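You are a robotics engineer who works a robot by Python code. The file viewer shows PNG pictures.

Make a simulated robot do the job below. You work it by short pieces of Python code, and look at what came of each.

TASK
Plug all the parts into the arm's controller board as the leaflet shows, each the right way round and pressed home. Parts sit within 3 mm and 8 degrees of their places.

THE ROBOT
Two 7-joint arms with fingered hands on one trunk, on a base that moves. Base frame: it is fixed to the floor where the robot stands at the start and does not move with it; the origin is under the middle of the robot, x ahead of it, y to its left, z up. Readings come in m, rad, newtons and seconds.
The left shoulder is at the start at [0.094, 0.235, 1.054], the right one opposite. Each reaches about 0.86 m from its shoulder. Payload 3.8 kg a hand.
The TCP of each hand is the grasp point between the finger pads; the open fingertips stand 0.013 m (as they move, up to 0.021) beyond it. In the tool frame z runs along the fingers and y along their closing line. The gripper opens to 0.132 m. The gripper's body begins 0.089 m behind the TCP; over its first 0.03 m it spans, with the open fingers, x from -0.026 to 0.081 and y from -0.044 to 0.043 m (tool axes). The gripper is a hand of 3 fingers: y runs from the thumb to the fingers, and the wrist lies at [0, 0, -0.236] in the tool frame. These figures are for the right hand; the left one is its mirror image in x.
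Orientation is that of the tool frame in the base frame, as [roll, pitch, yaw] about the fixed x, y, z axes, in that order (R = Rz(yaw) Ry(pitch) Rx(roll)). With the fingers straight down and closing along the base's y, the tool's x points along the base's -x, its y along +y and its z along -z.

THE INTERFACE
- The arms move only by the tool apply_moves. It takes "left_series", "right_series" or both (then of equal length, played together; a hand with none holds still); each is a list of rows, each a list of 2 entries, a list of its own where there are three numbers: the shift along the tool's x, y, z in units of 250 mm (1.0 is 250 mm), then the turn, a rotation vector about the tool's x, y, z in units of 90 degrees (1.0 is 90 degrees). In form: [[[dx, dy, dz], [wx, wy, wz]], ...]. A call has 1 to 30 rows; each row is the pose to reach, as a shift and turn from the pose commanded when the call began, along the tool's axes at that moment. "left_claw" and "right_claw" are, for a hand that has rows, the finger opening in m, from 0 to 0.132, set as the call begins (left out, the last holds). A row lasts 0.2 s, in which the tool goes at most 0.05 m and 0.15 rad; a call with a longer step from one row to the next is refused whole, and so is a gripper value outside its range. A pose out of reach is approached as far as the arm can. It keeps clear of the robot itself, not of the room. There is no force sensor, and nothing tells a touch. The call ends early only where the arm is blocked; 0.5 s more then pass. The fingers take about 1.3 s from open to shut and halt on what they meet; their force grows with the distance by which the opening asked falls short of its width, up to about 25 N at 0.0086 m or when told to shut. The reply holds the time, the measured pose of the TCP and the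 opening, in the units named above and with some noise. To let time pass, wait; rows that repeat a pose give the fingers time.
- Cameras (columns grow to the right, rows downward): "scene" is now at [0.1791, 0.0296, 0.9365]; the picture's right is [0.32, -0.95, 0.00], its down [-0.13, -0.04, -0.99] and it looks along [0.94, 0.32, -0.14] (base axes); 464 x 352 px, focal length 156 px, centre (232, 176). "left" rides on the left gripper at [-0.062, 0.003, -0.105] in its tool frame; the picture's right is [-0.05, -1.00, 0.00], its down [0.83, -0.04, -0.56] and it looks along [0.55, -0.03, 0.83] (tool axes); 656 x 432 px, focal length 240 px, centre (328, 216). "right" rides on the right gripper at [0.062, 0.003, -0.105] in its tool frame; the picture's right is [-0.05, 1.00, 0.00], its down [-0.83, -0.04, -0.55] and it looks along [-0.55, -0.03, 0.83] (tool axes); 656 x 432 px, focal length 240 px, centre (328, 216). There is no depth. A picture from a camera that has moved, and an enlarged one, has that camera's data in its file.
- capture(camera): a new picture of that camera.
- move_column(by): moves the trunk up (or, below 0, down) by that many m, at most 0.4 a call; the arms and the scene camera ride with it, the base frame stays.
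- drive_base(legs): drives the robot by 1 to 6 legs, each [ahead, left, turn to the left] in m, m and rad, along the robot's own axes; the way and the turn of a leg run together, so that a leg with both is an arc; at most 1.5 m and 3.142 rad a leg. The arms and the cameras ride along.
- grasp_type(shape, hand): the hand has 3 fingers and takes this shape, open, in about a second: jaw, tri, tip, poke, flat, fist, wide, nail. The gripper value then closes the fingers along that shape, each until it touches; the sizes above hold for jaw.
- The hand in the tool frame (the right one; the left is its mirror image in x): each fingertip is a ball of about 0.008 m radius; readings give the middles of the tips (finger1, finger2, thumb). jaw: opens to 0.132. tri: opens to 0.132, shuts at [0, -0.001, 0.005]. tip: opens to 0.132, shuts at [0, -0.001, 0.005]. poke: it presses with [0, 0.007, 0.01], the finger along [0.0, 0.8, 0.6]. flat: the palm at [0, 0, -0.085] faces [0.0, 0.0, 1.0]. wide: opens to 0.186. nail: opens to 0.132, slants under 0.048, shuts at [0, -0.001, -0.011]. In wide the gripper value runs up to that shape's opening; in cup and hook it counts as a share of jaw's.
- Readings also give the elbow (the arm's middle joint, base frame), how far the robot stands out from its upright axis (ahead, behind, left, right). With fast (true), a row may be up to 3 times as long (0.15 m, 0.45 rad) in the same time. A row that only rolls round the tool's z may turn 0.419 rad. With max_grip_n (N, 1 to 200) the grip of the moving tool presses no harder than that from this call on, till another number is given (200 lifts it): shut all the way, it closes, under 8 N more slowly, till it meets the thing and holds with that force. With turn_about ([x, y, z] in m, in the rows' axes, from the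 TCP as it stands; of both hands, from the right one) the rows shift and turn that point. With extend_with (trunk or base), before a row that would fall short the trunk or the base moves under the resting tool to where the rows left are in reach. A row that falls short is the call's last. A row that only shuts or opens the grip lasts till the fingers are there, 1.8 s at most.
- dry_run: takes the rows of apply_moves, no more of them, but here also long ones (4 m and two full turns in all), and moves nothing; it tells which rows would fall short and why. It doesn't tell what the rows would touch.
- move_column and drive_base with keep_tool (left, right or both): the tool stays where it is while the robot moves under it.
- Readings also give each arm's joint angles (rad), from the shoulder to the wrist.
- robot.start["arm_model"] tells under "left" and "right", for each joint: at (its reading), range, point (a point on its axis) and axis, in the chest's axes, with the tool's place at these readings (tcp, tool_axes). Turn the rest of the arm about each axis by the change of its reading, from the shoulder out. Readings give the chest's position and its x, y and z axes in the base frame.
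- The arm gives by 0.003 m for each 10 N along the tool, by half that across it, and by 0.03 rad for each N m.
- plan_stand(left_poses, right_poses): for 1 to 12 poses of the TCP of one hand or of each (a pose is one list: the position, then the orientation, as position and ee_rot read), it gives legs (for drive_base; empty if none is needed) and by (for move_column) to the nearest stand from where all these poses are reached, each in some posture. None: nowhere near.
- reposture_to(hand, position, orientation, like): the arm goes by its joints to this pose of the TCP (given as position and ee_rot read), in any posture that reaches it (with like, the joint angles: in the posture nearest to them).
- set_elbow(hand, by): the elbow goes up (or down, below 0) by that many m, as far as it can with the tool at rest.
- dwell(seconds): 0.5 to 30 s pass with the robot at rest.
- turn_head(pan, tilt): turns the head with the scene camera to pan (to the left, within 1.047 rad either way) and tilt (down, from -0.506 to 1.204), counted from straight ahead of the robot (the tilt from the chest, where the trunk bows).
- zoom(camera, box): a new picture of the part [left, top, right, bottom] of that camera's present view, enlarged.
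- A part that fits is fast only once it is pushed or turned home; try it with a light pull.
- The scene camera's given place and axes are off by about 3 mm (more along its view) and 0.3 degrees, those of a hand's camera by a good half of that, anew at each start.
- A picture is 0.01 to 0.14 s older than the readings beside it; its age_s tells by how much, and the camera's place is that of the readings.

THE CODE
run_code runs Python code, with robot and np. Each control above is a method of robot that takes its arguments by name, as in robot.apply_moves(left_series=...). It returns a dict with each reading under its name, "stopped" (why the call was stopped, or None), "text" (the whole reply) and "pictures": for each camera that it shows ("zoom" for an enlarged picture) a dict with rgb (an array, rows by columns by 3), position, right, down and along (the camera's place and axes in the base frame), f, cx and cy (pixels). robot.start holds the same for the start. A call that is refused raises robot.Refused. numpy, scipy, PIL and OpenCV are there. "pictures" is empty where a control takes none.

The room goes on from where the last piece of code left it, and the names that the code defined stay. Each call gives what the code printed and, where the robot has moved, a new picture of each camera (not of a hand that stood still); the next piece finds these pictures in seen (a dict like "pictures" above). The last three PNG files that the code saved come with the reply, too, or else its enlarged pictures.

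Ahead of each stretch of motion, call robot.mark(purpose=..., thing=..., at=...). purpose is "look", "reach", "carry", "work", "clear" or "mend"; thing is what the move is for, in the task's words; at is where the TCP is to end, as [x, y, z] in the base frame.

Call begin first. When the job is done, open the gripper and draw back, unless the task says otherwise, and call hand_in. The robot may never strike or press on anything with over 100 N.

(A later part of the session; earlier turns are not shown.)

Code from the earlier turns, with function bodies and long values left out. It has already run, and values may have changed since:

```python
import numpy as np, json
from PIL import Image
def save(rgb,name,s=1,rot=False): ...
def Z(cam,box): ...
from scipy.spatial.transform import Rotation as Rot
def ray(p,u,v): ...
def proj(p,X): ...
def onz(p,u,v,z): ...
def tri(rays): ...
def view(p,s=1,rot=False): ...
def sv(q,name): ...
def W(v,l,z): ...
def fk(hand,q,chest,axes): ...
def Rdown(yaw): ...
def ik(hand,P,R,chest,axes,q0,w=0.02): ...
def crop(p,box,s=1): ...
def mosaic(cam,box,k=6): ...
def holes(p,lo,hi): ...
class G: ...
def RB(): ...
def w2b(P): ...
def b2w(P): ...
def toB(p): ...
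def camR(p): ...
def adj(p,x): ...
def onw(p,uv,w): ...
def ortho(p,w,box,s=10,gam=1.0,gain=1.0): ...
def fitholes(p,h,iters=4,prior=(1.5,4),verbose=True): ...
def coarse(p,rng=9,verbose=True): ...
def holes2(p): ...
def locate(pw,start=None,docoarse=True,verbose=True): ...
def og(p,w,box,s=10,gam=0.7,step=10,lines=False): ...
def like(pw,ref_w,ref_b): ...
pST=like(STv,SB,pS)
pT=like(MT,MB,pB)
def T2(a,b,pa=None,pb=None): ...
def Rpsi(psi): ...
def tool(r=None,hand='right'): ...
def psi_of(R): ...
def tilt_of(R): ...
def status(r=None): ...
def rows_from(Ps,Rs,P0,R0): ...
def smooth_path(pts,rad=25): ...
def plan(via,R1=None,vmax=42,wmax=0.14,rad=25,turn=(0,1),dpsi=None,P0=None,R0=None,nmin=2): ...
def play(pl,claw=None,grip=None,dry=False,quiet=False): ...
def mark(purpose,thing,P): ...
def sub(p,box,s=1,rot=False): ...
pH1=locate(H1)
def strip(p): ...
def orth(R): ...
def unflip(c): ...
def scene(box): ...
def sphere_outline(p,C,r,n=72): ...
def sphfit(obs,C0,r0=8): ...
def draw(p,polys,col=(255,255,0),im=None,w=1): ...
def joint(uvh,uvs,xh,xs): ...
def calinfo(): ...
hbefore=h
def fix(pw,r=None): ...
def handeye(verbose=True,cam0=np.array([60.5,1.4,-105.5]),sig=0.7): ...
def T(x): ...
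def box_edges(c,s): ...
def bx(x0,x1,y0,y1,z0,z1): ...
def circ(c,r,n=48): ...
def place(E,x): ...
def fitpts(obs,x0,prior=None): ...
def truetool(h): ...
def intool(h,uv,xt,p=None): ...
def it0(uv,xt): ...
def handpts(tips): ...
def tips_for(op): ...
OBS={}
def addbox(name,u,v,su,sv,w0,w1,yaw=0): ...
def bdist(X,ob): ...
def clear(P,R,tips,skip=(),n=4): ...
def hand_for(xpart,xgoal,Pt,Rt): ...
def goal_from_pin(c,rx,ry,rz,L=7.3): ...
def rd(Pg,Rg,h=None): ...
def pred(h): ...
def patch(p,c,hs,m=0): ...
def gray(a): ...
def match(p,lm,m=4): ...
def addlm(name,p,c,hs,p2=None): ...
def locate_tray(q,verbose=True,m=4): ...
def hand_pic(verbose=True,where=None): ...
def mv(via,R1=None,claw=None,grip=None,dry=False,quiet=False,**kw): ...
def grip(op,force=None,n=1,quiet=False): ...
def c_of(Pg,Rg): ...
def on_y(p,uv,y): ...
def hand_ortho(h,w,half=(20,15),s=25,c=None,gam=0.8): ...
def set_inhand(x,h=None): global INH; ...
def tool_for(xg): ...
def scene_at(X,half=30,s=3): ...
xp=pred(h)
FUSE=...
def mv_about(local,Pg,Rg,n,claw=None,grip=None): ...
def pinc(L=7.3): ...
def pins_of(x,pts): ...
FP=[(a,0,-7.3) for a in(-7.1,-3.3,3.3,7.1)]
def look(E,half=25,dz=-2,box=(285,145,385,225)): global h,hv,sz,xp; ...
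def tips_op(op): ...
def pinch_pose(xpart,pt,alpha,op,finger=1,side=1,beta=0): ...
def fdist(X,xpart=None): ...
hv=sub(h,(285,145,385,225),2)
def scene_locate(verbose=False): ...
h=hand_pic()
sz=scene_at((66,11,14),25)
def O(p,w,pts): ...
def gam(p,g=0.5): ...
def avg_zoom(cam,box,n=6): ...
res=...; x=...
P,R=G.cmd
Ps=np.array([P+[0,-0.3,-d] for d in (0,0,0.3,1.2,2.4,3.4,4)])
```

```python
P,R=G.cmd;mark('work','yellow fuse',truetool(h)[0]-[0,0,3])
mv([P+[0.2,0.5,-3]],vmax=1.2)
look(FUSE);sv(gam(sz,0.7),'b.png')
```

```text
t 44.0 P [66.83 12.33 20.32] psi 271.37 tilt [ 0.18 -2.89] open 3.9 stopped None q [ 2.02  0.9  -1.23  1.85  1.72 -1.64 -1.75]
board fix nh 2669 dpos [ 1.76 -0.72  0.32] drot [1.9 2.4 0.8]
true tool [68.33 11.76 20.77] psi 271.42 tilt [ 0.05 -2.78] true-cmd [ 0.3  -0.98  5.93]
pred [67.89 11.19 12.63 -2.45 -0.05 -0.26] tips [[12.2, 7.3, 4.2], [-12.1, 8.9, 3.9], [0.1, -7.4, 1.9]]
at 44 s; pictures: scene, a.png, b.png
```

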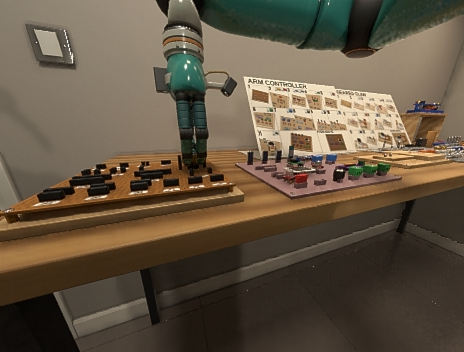

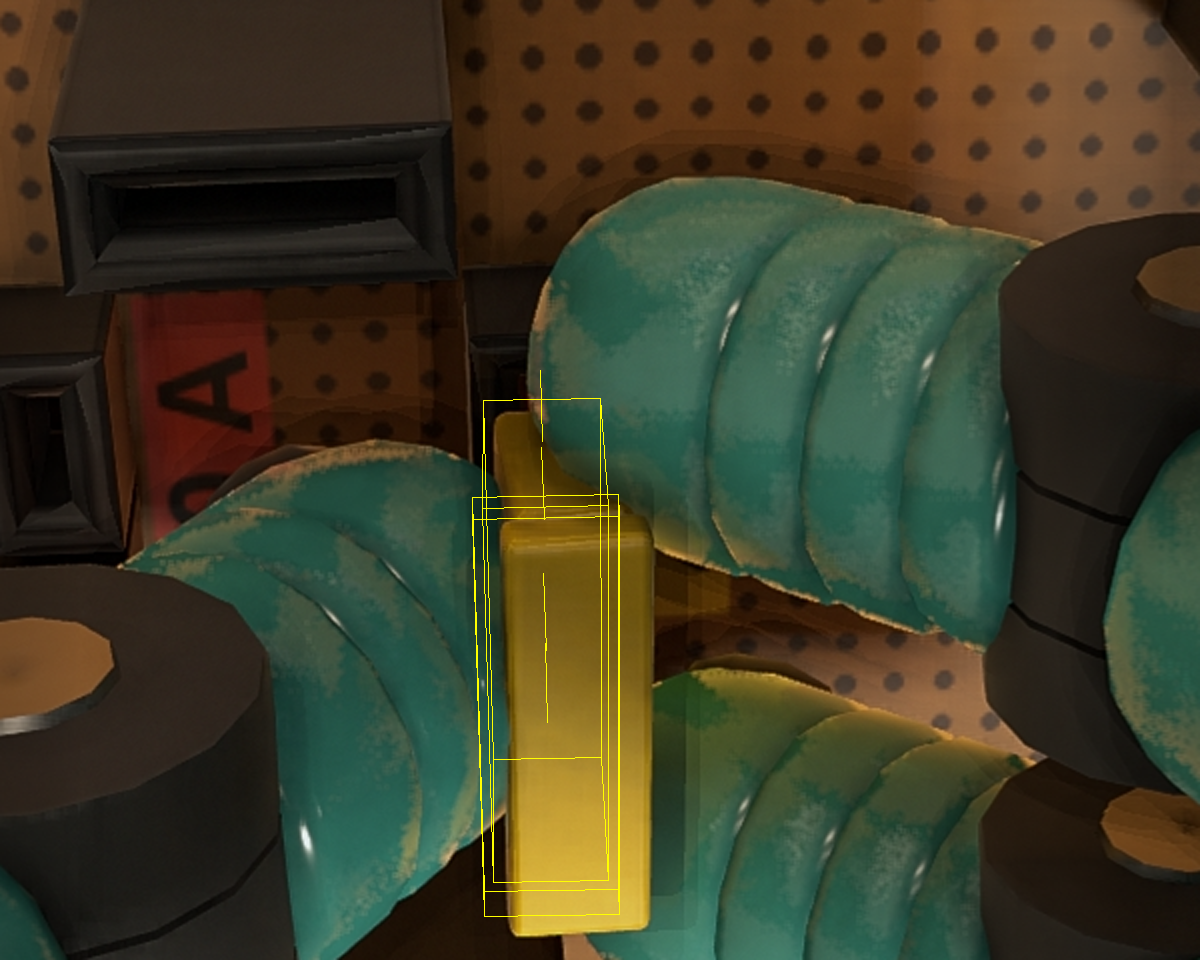

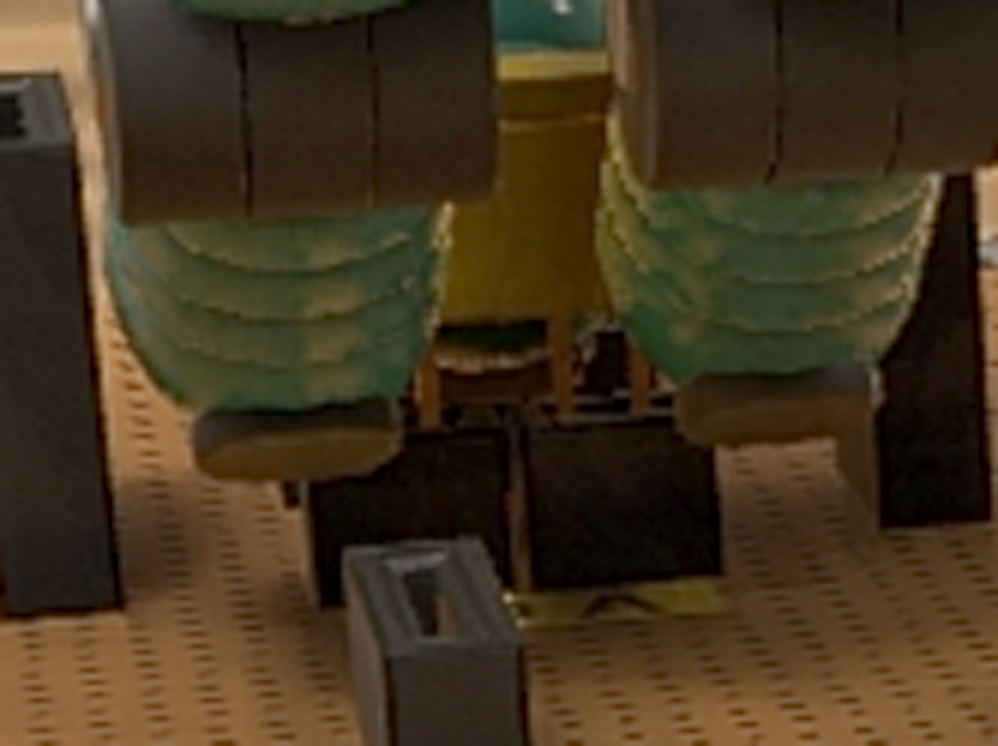

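```python
P,R=G.cmd;mark('work','yellow fuse',truetool(h)[0]-[0,0,3])
mv([P+[0,0.2,-3]],vmax=1.2)
look(FUSE);sv(gam(sz,0.7),'b.png')
```

```text
t 45.1 P [69.13 13.13 18.72] psi 271.44 tilt [ 0.02 -3.01] open 4.0 stopped None q [ 2.02  0.89 -1.23  1.84  1.72 -1.64 -1.75]
board fix nh 2656 dpos [-1.02 -1.17 -0.09] drot [ 2.6 -1.6  0.3]
true tool [68.27 12.23 18.51] psi 271.45 tilt [ 0.11 -2.86] true-cmd [ 0.24 -0.72  6.67]
pred [67.83 11.65 10.36 -2.52 -0.11 -0.23] tips [[12.2, 8.1, 4.2], [-12.1, 8.9, 3.9], [0.1, -7.4, 1.9]]
at 45 s; pictures: scene, a.png, b.png
```

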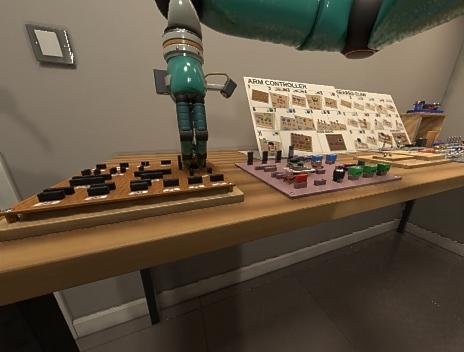

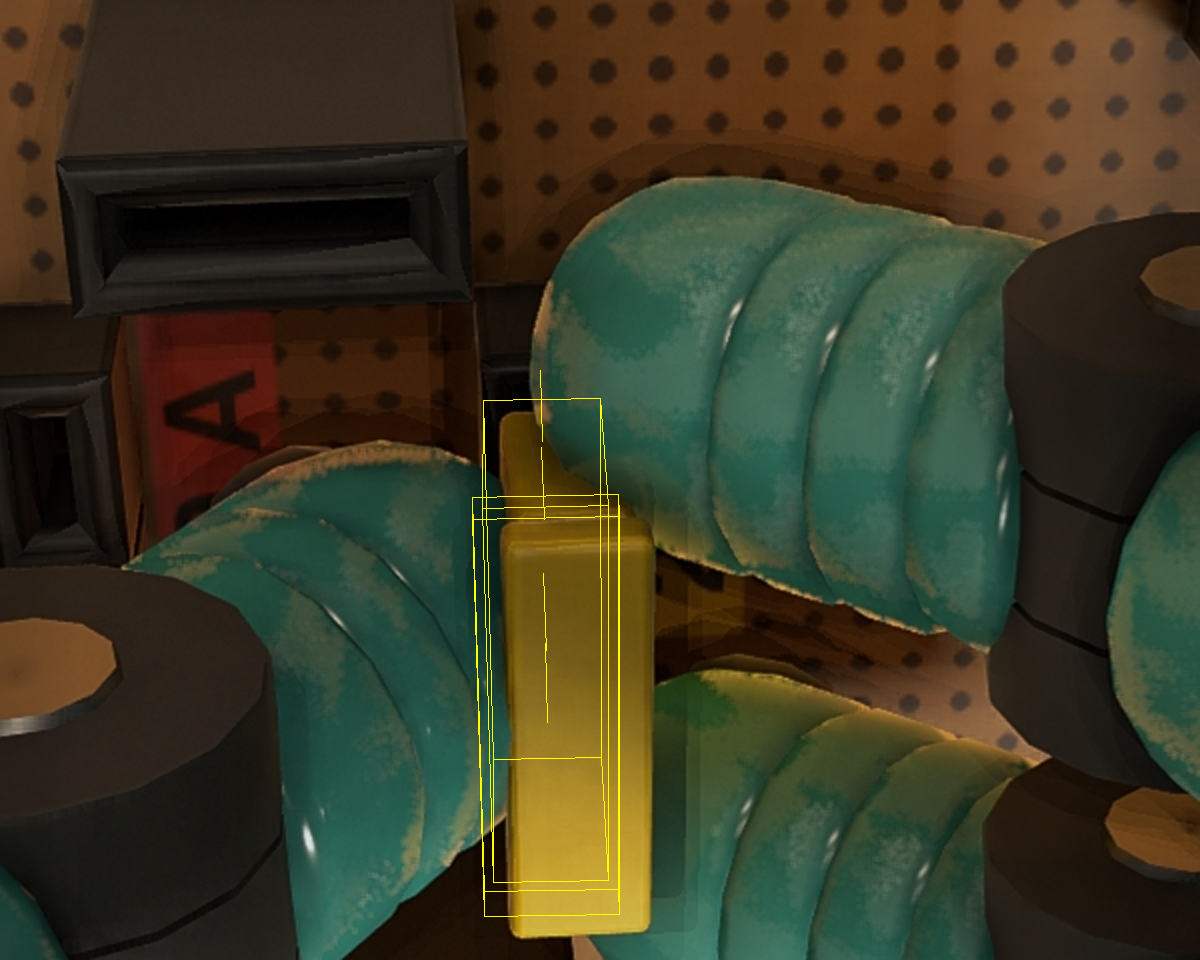

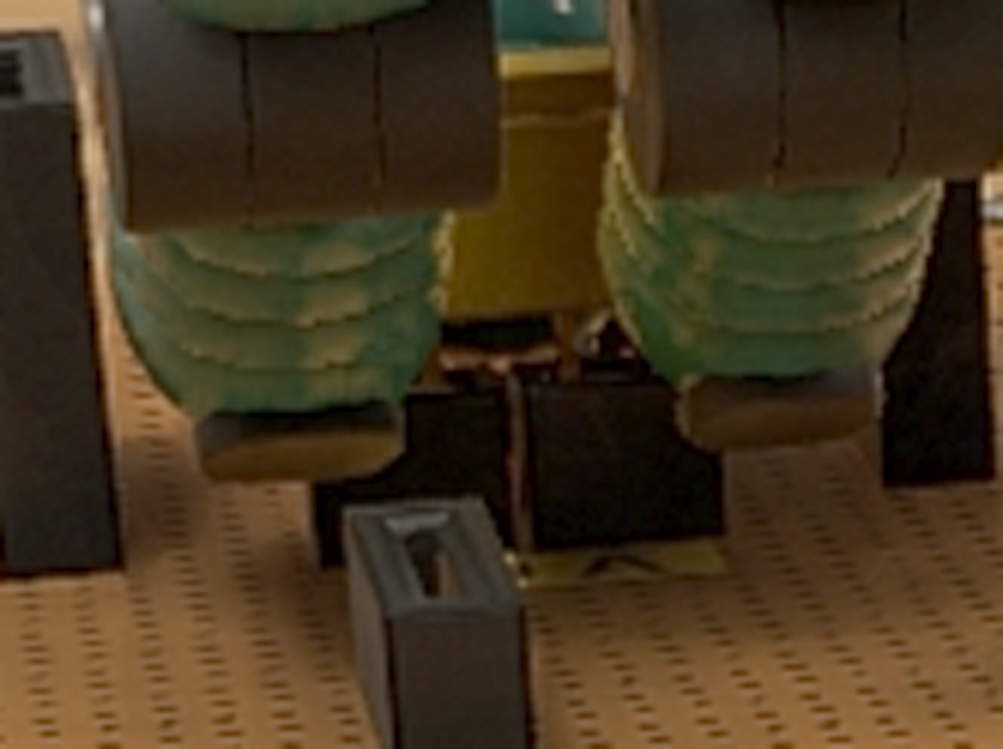

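```python
P,R=G.cmd;mark('work','yellow fuse',(68,11.3,38))
mv([P+[0,-0.4,4.7]],vmax=3,quiet=True)
P,R=G.cmd
Rup=c_of(np.zeros(3),Rpsi(270))[1]
Ps=np.array([P+[0,0,d] for d in (0,0.5,3,8,14,19,21)]);Ps[:,1]-=np.array([0,0,0,0.1,0.3,0.5,0.6]);Ps[:,0]-=np.array([0,0,0,0,0.1,0.2,0.2])
rv=Rot.from_matrix(R.T@Rup).as_rotvec();Rs=[R@Rot.from_rotvec(rv*e).as_matrix() for e in (0,0,0.1,0.35,0.65,0.9,1)]
play((Ps,Rs,P,R),claw=9.5);G.cmd=(Ps[-1],Rs[-1])
h=hand_pic();hv=sub(h,(285,135,385,215),2);scene_locate();sz=scene_at((68,11,16),25)
xq=[68.05,11.13,11.8,0,0,0];draw(hv,place(FUSE,xq)).save('a.png');draw(gam(sz,0.7),place(FUSE,xq)).save('b.png')
```

```text
t 47.9 P [68.03 12.43 39.52] psi 269.89 tilt [-0.   -0.09] open 10.9 stopped None q [ 2.05  0.91 -1.22  1.88  1.71 -1.65 -1.69]
board fix nh 2828 dpos [-1.   -0.72  0.35] drot [ 1.6 -1.6  0.2]
true tool [67.19 11.88 39.77] psi 269.90 tilt [0.09 0.  ] true-cmd [-0.64 -0.06  2.23]
at 48 s; pictures: scene, right, a.png, b.png
```

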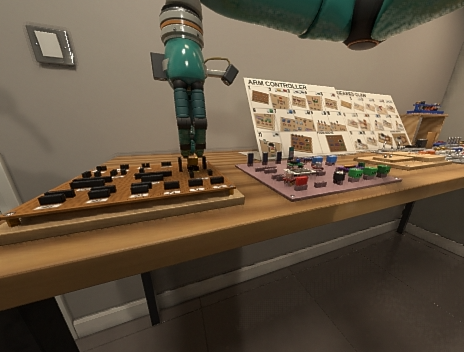

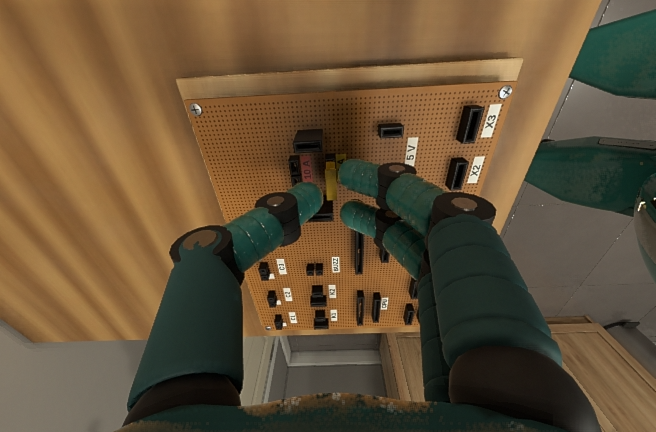

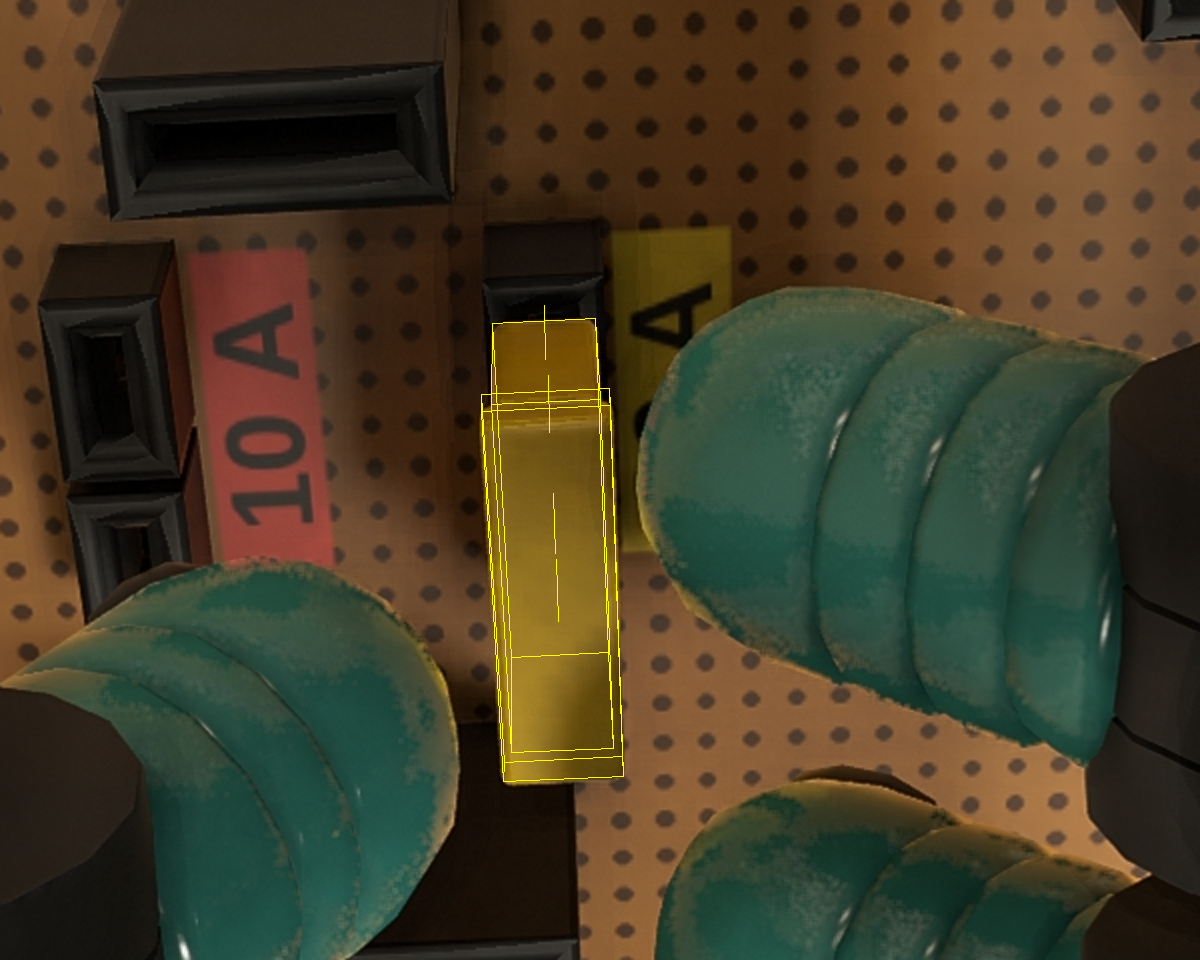

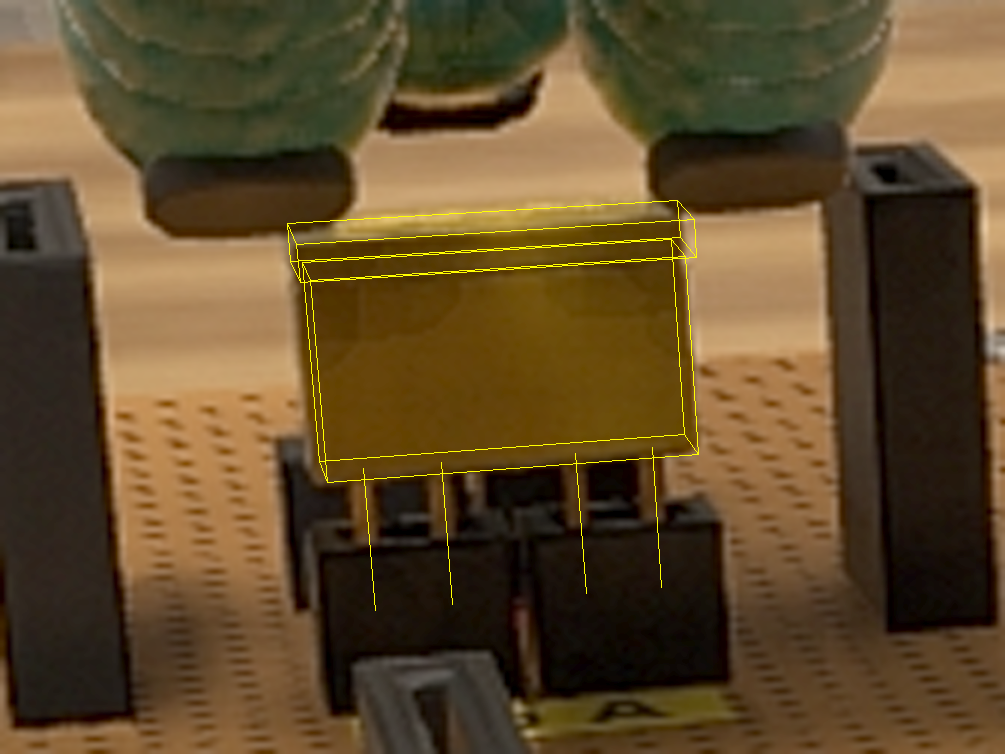

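```python
Pc,Rc=c_of(np.array([68.0,11.1,23.5]),Rpsi(270));P,R=G.cmd
mark('work','yellow fuse',(68,11.1,30))
Ps=np.array([[Pc[0],Pc[1],z] for z in np.r_[P[2],P[2]-1,np.linspace(P[2]-3,Pc[2],7)]]);Ps[0,:2]=(P[:2]+Pc[:2])/2
play((Ps,[Rc]*len(Ps),P,R),claw=1.0);G.cmd=(Ps[-1],Rc)
h=hand_pic();hv=sub(h,(285,145,385,225),2);scene_locate();sz=scene_at((68,11,16),25);print(G.r['right_fingertips'])
xq=[68.05,11.13,8.5,0,0,0];draw(hv,place(FUSE,xq)).save('a.png');draw(gam(sz,0.7),place(FUSE,xq)).save('b.png')
```

```text
t 49.9 P [68.85 10.65 31.42] psi 269.94 tilt [-0.23  0.09] open 0.0 stopped None q [ 2.04  0.91 -1.22  1.9   1.7  -1.63 -1.69]
board fix nh 2605 dpos [-1.02 -0.3   0.28] drot [ 2.  -1.4  1.6]
true tool [67.98 10.46 31.61] psi 270.03 tilt [-0.15  0.21] true-cmd [-0.67 -0.7  10.34]
[[0.0119, 0.003, 0.0046], [-0.0122, 0.0029, 0.0039], [-0.0002, -0.0042, 0.0017]]
at 50 s; pictures: scene, right, a.png, b.png
```

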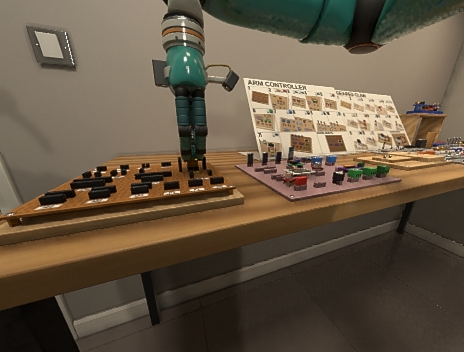

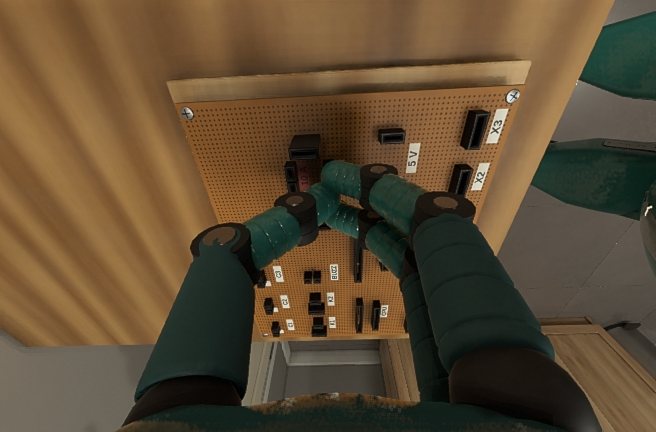

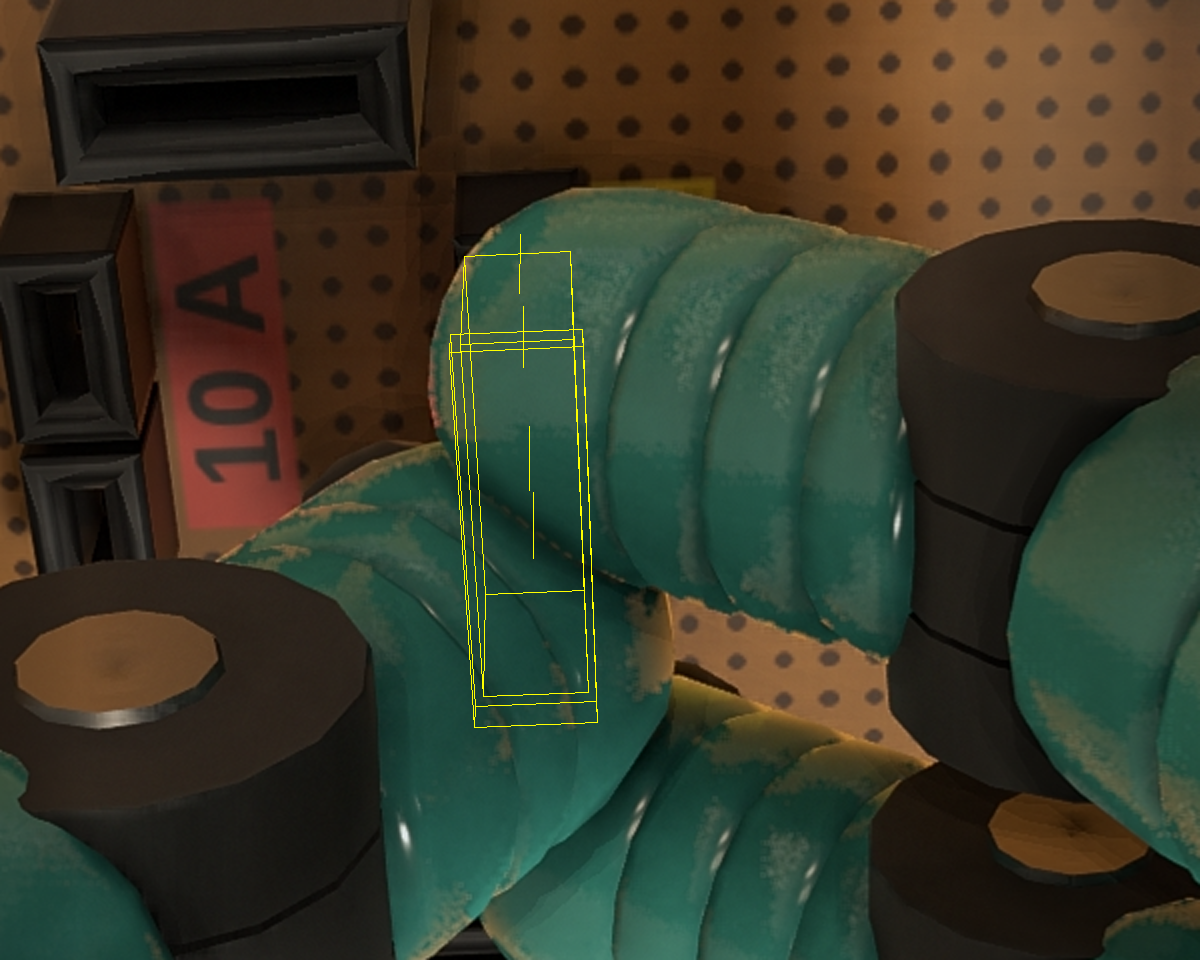

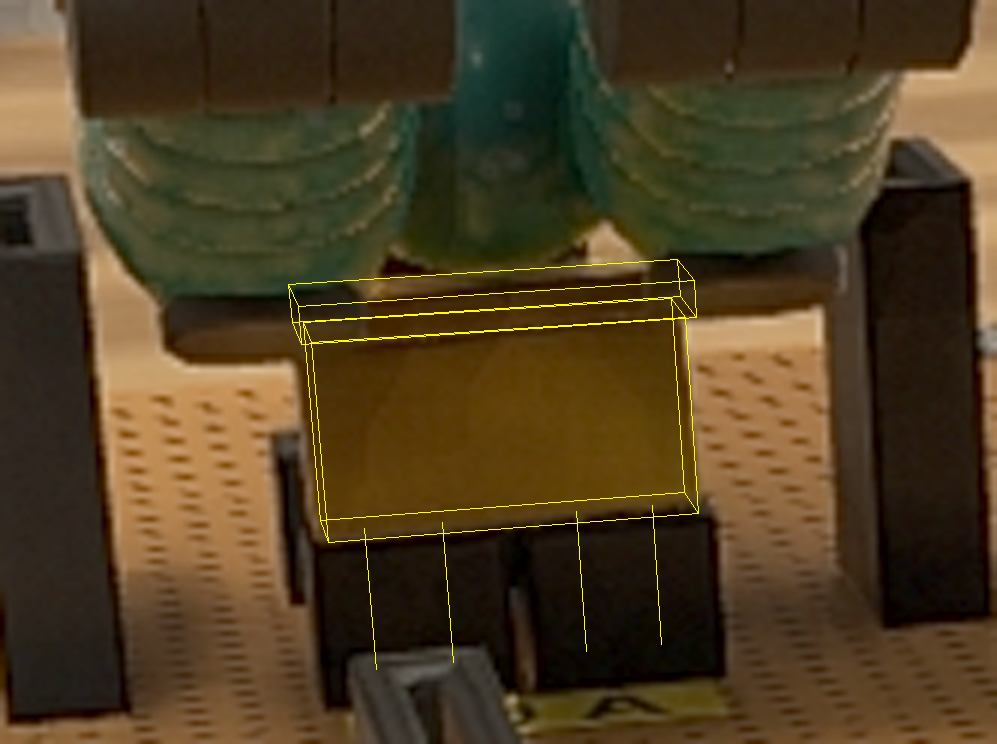

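```python
P,R=G.cmd;mark('work','yellow fuse',(68,11.1,23))
mv([P+[0,0.3,11]],vmax=6,quiet=True)
P,R=G.cmd;Ps=np.array([P+[0,0,d] for d in (0.5,0,-2.5,-6,-9.5,-11.3)]);play((Ps,[R]*6,P,R),claw=10.5);G.cmd=(Ps[-1],R)
h=hand_pic();z0=truetool(h)[0][2]
P,R=G.cmd;Ps=np.array([P+[0,0,d] for d in (0,0,0,0.8,1.6,2)]);play((Ps,[R]*6,P,R),claw=4);G.cmd=(Ps[-1],R)
h=hand_pic();hv=sub(h,(285,145,385,225),1.6);scene_locate();sz=scene_at((68,11,16),25);print(G.r['right_fingertips'])
draw(hv,place(FUSE,xq)).save('a.png');draw(gam(sz,0.7),place(FUSE,xq)).save('b.png')
```

```text
t 52.7 P [68.5  11.5  21.92] psi 270.00 tilt [ 0.06 -0.03] open 9.5 stopped None q [ 2.02  0.9  -1.23  1.9   1.68 -1.63 -1.69]
board fix nh 2793 dpos [-0.73 -0.66  0.65] drot [ 0.1 -0.4 -0.6]
true tool [67.81 10.89 22.54] psi 269.97 tilt [ 0.08 -0.03] true-cmd [-0.83 -0.57  1.57]
t 54.8 P [68.15 11.74 23.92] psi 270.00 tilt [ 0.06 -0.03] open 5.3 stopped None q [ 2.02  0.9  -1.23  1.89  1.68 -1.63 -1.69]
board fix nh 2719 dpos [-0.11 -0.51 -0.2 ] drot [-0.1 -1.  -0.8]
true tool [68.15 11.27 23.65] psi 269.95 tilt [ 0.12 -0.04] true-cmd [-0.5  -0.19  0.68]
[[0.0115, 0.009, 0.0049], [-0.0117, 0.0105, 0.005], [-0.0002, -0.0104, 0.003]]
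at 55 s; pictures: scene, right, a.png, b.png
```

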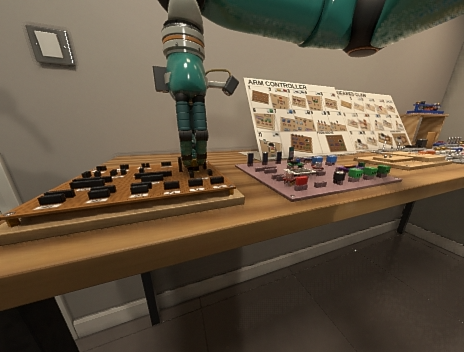

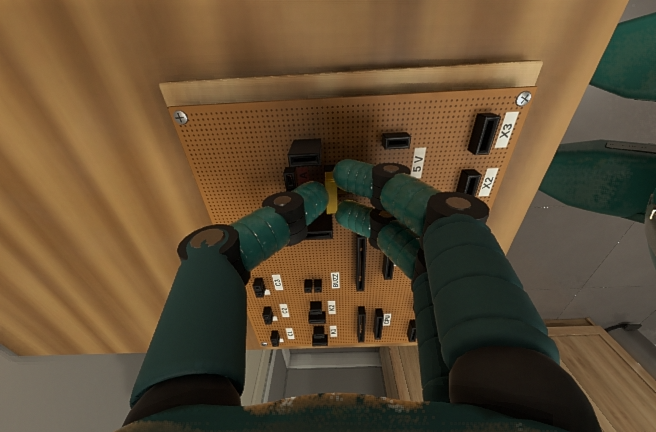

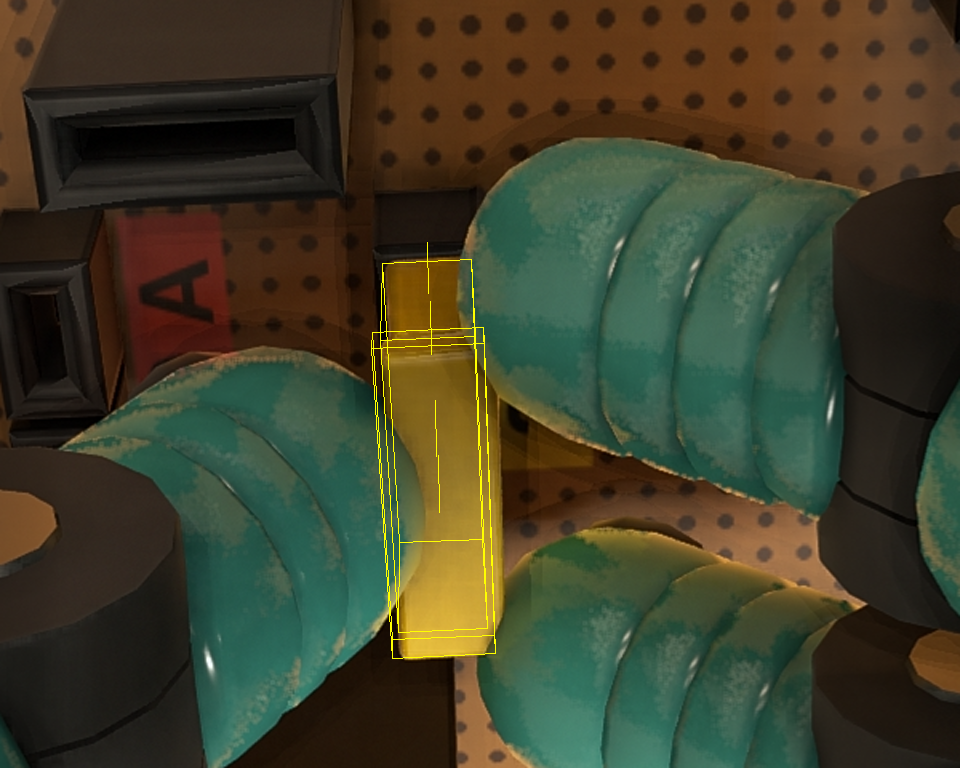

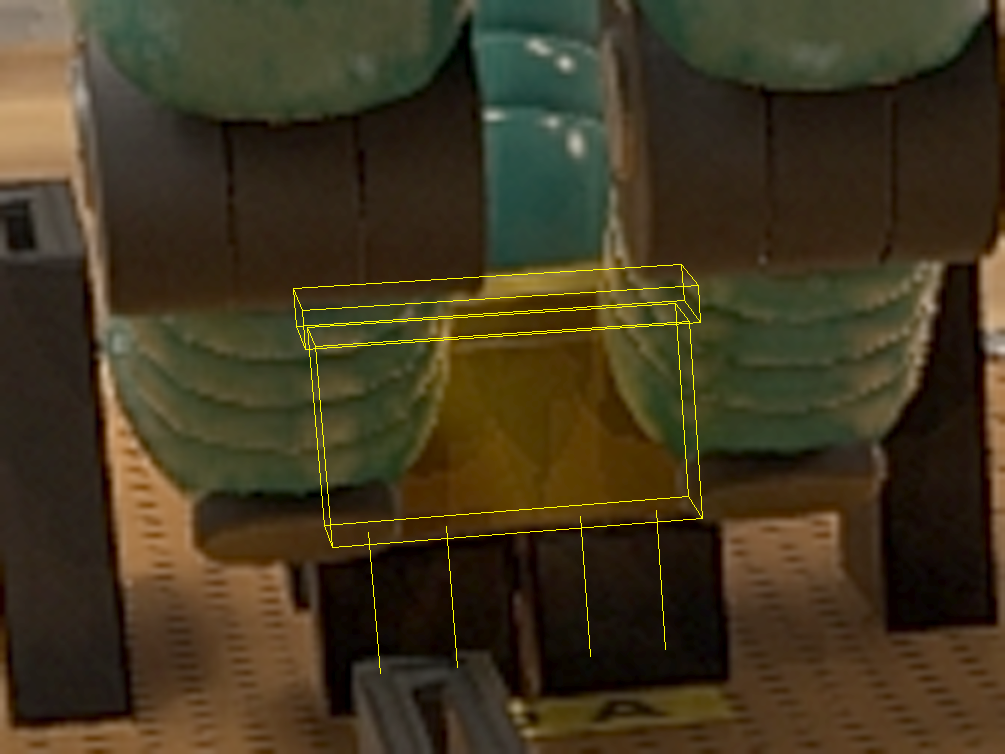

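```python
addbox('yellow',68.05,11.13,19.1,5.8,8.5,20.5)
G.off={'tray':np.array([0.3,-0.4,1.7]),'board':np.array([-0.6,-0.5,1.7])}
P,R=G.cmd;mark('clear','yellow fuse',(68,11,45))
grip(11,quiet=True)
Rc=c_of(np.zeros(3),Rpsi(90))[1];Pg=np.array([220,-92.8,26.]);Pc=Pg-G.off['tray']
mark('reach','red fuse',Pg)
mv([(P[0],P[1],62),(Pc[0],Pc[1],62),Pc],Rc,dpsi=-180,turn=(0.1,0.92),rad=25,dry=True)
mv([(P[0],P[1],62),(Pc[0],Pc[1],62),Pc],Rc,dpsi=-180,turn=(0.1,0.92),rad=25,wmax=0.148)
h=hand_pic();hR=h
og(h,2.5,(200,-105,245,-55),22,0.8,lines=True,step=5).save('a.png');scene_locate();sz=scene_at((220,-80,0),35);sv(sz,'b.png');print(G.r['right_fingertips'])
```

```text
30 rows: every row is in reach
right fingertips at the last pose, as now bent (base frame): [[0.56, 0.234, 0.865], [0.557, 0.21, 0.865], [0.533, 0.226, 0.866]]
t 62.0 P [220.07 -91.95  25.32] psi 90.03 tilt [-0.17 -0.26] open 12.4 stopped None q [ 2.08  1.53 -1.37  2.44  1.8  -1.44  1.37]
tray fix 11 adj [ 0.16 -1.56 -0.33 -1.45 -0.16  1.73] res {'h5': 0.3} rms 0.07
true tool [220.25 -93.56  25.  ] psi 90.12 tilt [-0.16 -0.35] true-cmd [ 0.55 -1.16  0.7 ]
[[0.0118, 0.0125, 0.0052], [-0.0119, 0.014, 0.0041], [0.0003, -0.014, 0.004]]
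at 62 s; pictures: scene, right, a.png, b.png
```

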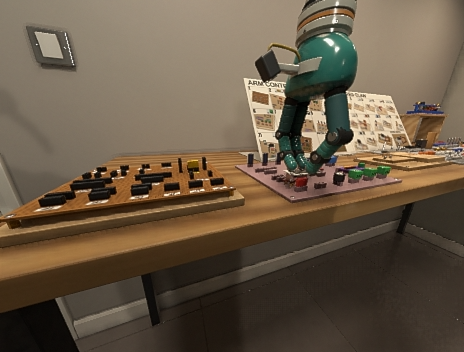

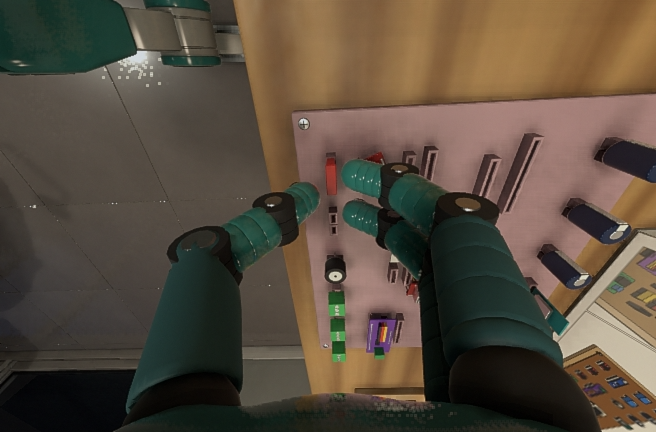

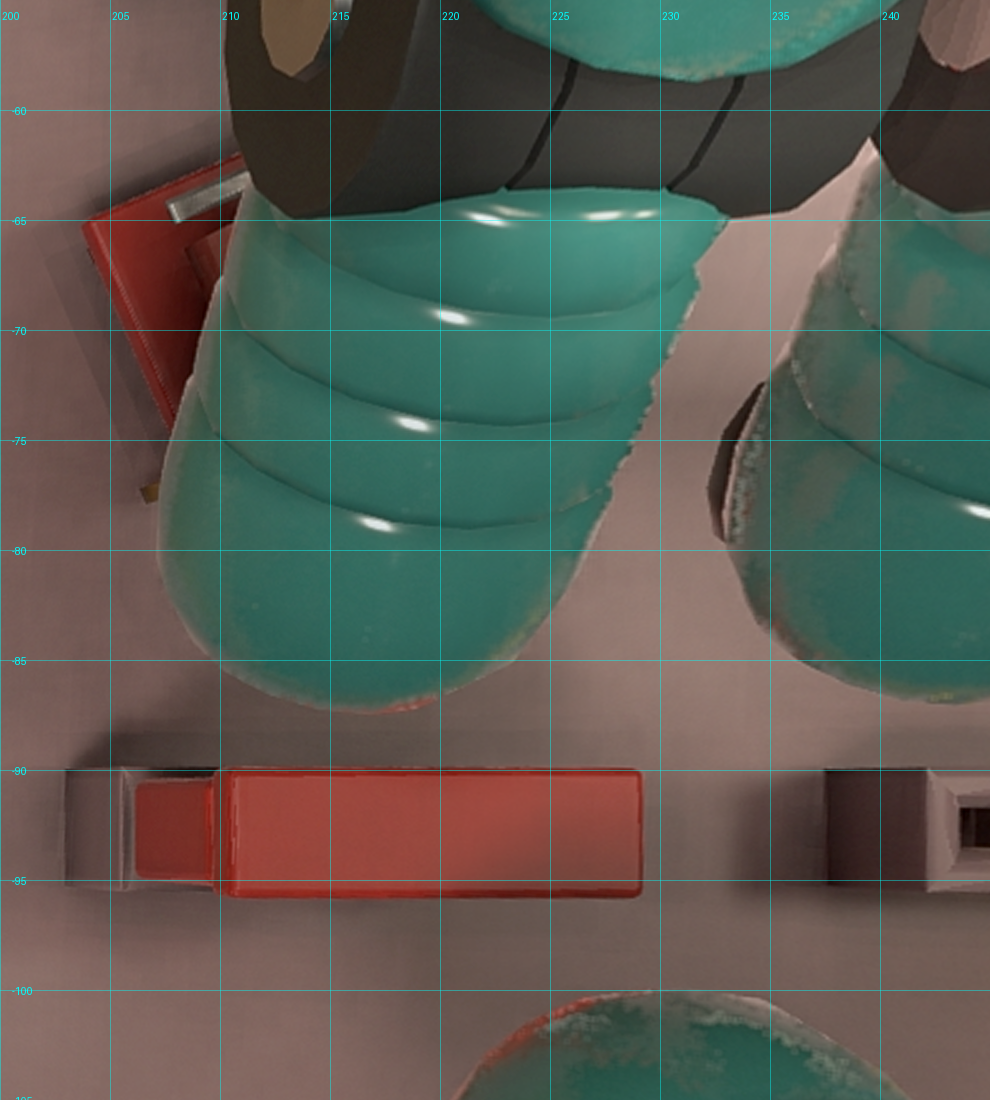

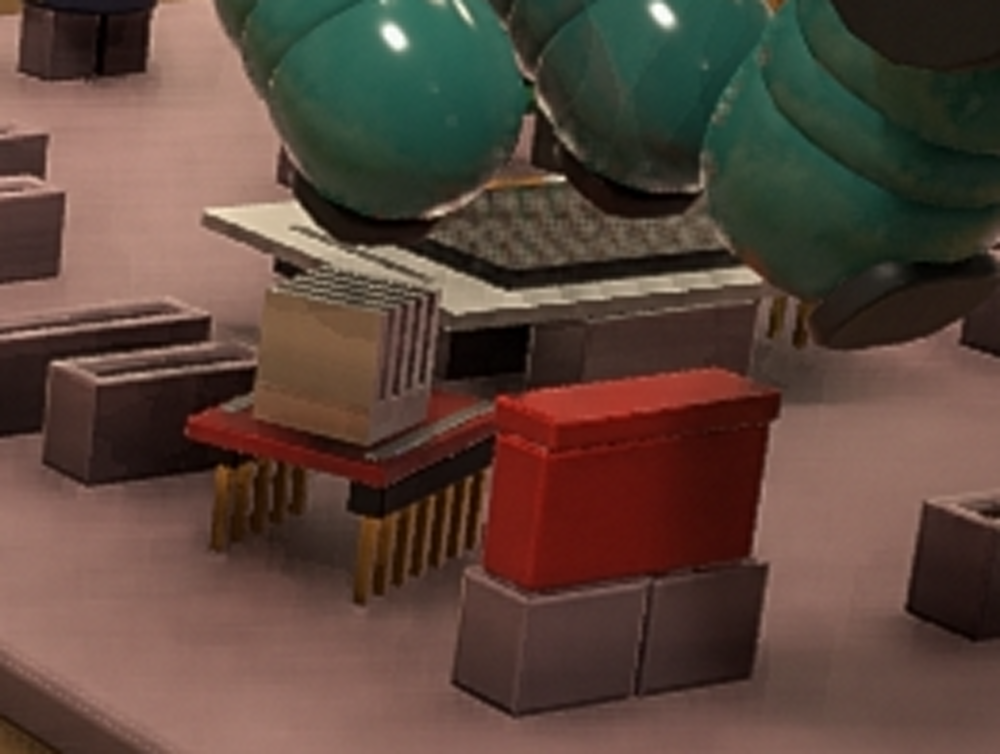

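```python
# driver model: origin at PCB top centre, as on the board (long row at +y, trimmer at -x)
def pinrow(x0,x1,y,z0,z1,n): return [np.array([[a,y,z0],[a,y,z1]]) for a in np.linspace(x0,x1,n)]
DRV=bx(-10.15,10.15,-7.6,7.6,-1.6,0)+bx(-3.5,5.5,-4.5,4.5,0,8)+bx(-9,-6,-1.5,1.5,0,1.5)+pinrow(-8.7,8.7,6.35,-4,-11.2,8)+pinrow(-6.1,6.1,-6.35,-4,-11.2,6)
XD=[[219.4,-66.0,-6.9,0,0,203],[331.5,-20.3,-6.9,0,0,-95],[335.6,55.2,-6.9,0,0,10.5]]
draw(sz,place(DRV,XD[0])).save('b.png')
def around(p,X,half=18,size=600):
    c=proj(p,np.array(X,float));d=(np.array(X)-p['position'])@p['along'];r_=half*p['f']/d
    return crop(p,(c[0]-r_,c[1]-r_,c[0]+r_,c[1]+r_),size/(2*r_))
def tile(ims,cols=3):
    w=max(i.size[0] for i in ims);h_=max(i.size[1] for i in ims);rows=(len(ims)+cols-1)//cols
    o=Image.new('RGB',(w*min(cols,len(ims)),h_*rows))
    for k,i in enumerate(ims): o.paste(i,((k%cols)*w,(k//cols)*h_))
    return o
tile([draw(around(p_,np.array(XD[i][:3])+[0,0,0],20,520),place(DRV,XD[i])) for p_,i in[(pT,0),(pH1,1),(pH1,2),(pT,1),(hbefore,1),(pST,1)]]).save('a.png')
```

```text
at 62 s; pictures: b.png, a.png
```

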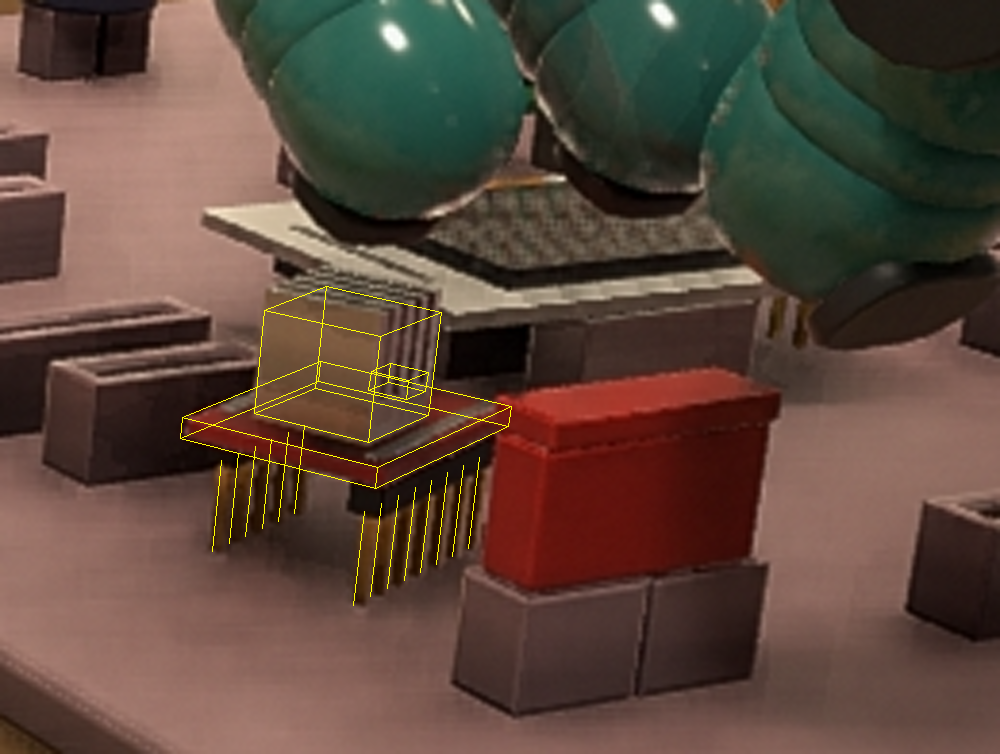

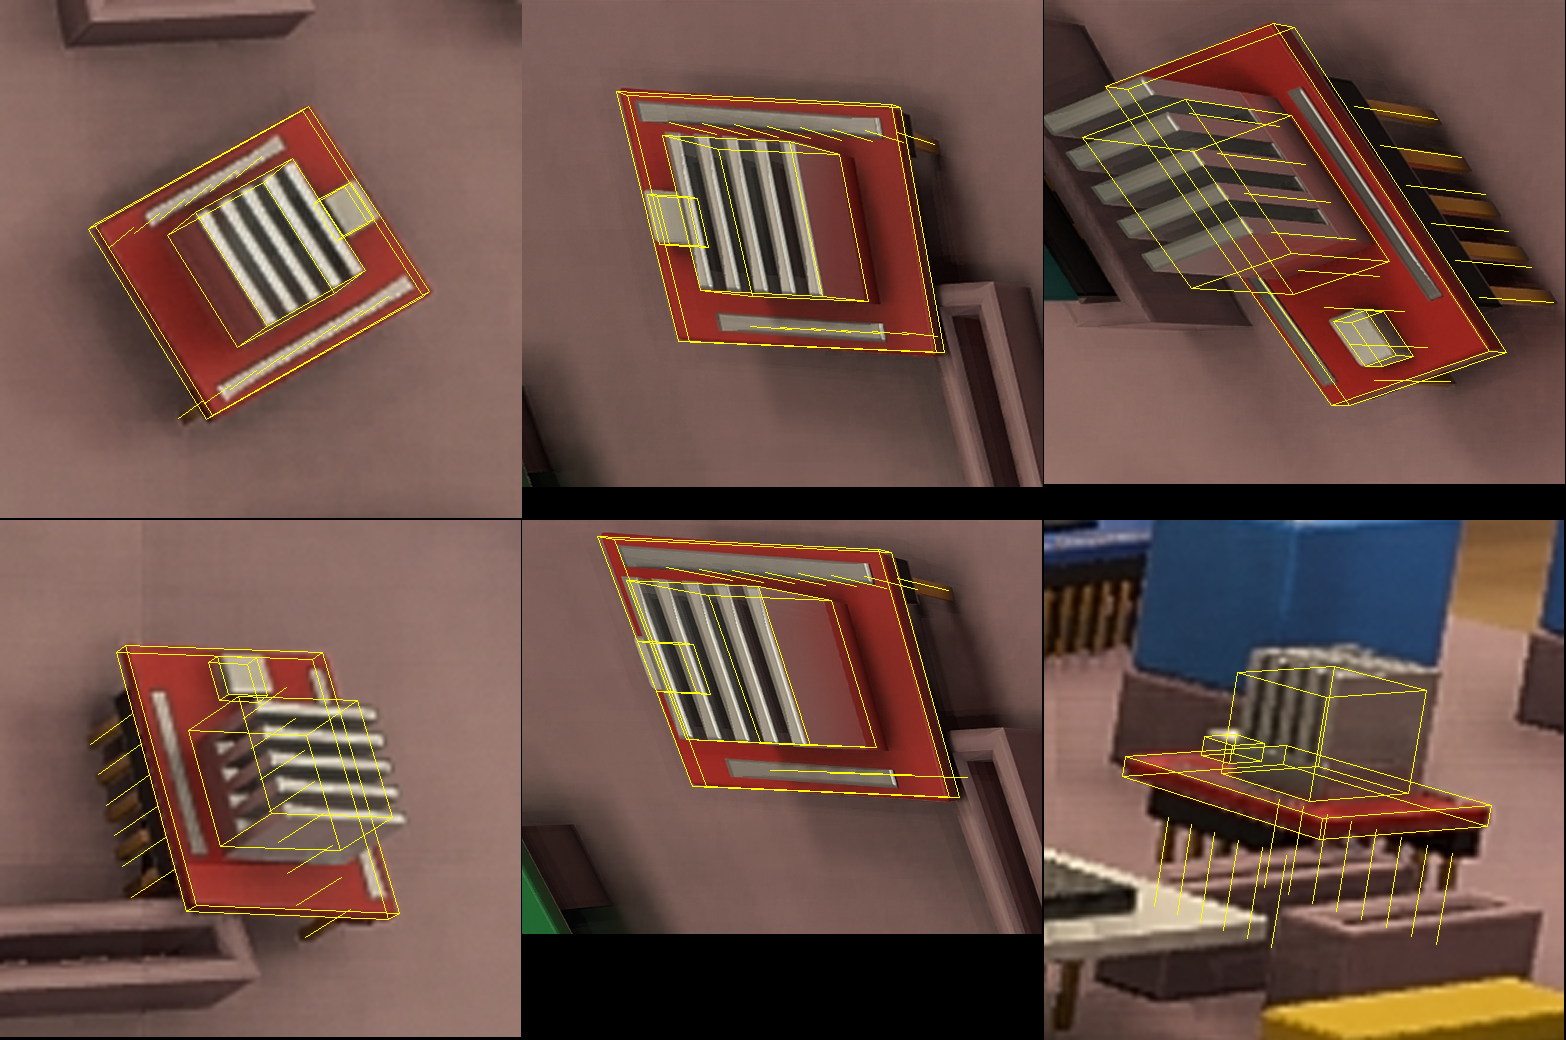

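```python
DRV=bx(-10.15,10.15,-7.6,7.6,-1.6,0)+bx(-3,6,-4.5,4.5,0,9.6)+bx(-8.8,-5.8,-1.5,1.5,0,2)+pinrow(-8.7,8.7,6.35,-4,-11.2,8)+pinrow(-5.8,5.8,-6.35,-4,-11.2,5)
def addpart(name,x,boxes):
    t,R=T(x)
    for i,(x0,x1,y0,y1,z0,z1) in enumerate(boxes):
        c=t+R@np.array([(x0+x1)/2,(y0+y1)/2,(z0+z1)/2]);OBS['%s.%d'%(name,i)]=(c,np.array([x1-x0,y1-y0,z1-z0])/2,x[5])
def delpart(name):
    for k in [k for k in OBS if k==name or k.startswith(name+'.')]: del OBS[k]
DRVB=[(-10.15,10.15,-7.6,7.6,-11.2,0),(-3,6,-4.5,4.5,0,9.6)]
delpart('drv1');delpart('drv1hs')
for i in range(3): addpart('drv%d'%i,XD[i],DRVB)
for op in (12,10,9,5.6):
    print(op,clear(np.array([219.8,-92.9,5.0]),Rpsi(90),tips_op(op),skip=('red',),n=3))
for lean in (0,5,8):
    R_=Rot.from_euler('x',-lean,degrees=True).as_matrix()@Rpsi(90);print('lean',lean,tilt_of(R_),[clear(np.array([68.05,33.13,w]),R_,tips_op(op),n=2) for w,op in((30,5.6),(28,2.5),(28,9))])
```

```text
12 [(-0.6, 'drv0.1', 'f1d'), (1.1, 'drv0.0', 'f1'), (10.3, 'tray', 'f1')]
10 [(-0.3, 'drv0.1', 'f1d'), (1.5, 'drv0.0', 'f1'), (10.3, 'tray', 'f1')]
9 [(-0.1, 'drv0.1', 'f1d'), (1.7, 'drv0.0', 'f1'), (10.3, 'tray', 'f1')]
5.6 [(0.3, 'drv0.1', 'f1d'), (2.7, 'drv0.0', 'f1'), (10.3, 'tray', 'f1')]
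lean 0 [0. 0.] [[(1.2, 'yellow', 'th'), (4.1, 'sdispL', 'f1')], [(1.3, 'yellow', 'thd'), (2.8, 'sdispL', 'f1')], [(-1.3, 'yellow', 'th'), (5.4, 'sdispL', 'f1')]]
lean 5 [ 0.     -4.9937] [[(1.6, 'yellow', 'th'), (3.7, 'sdispL', 'f1')], [(1.8, 'yellow', 'thd'), (2.5, 'sdispL', 'f1')], [(-1.0, 'yellow', 'th'), (5.1, 'sdispL', 'f1')]]
lean 8 [ 0.    -7.974] [[(1.9, 'yellow', 'th'), (3.5, 'sdispL', 'f1')], [(1.9, 'yellow', 'th'), (2.3, 'sdispL', 'f1')], [(-0.6, 'yellow', 'th'), (4.8, 'sdispL', 'f1')]]
at 62 s; pictures: none, as the robot has not moved
```

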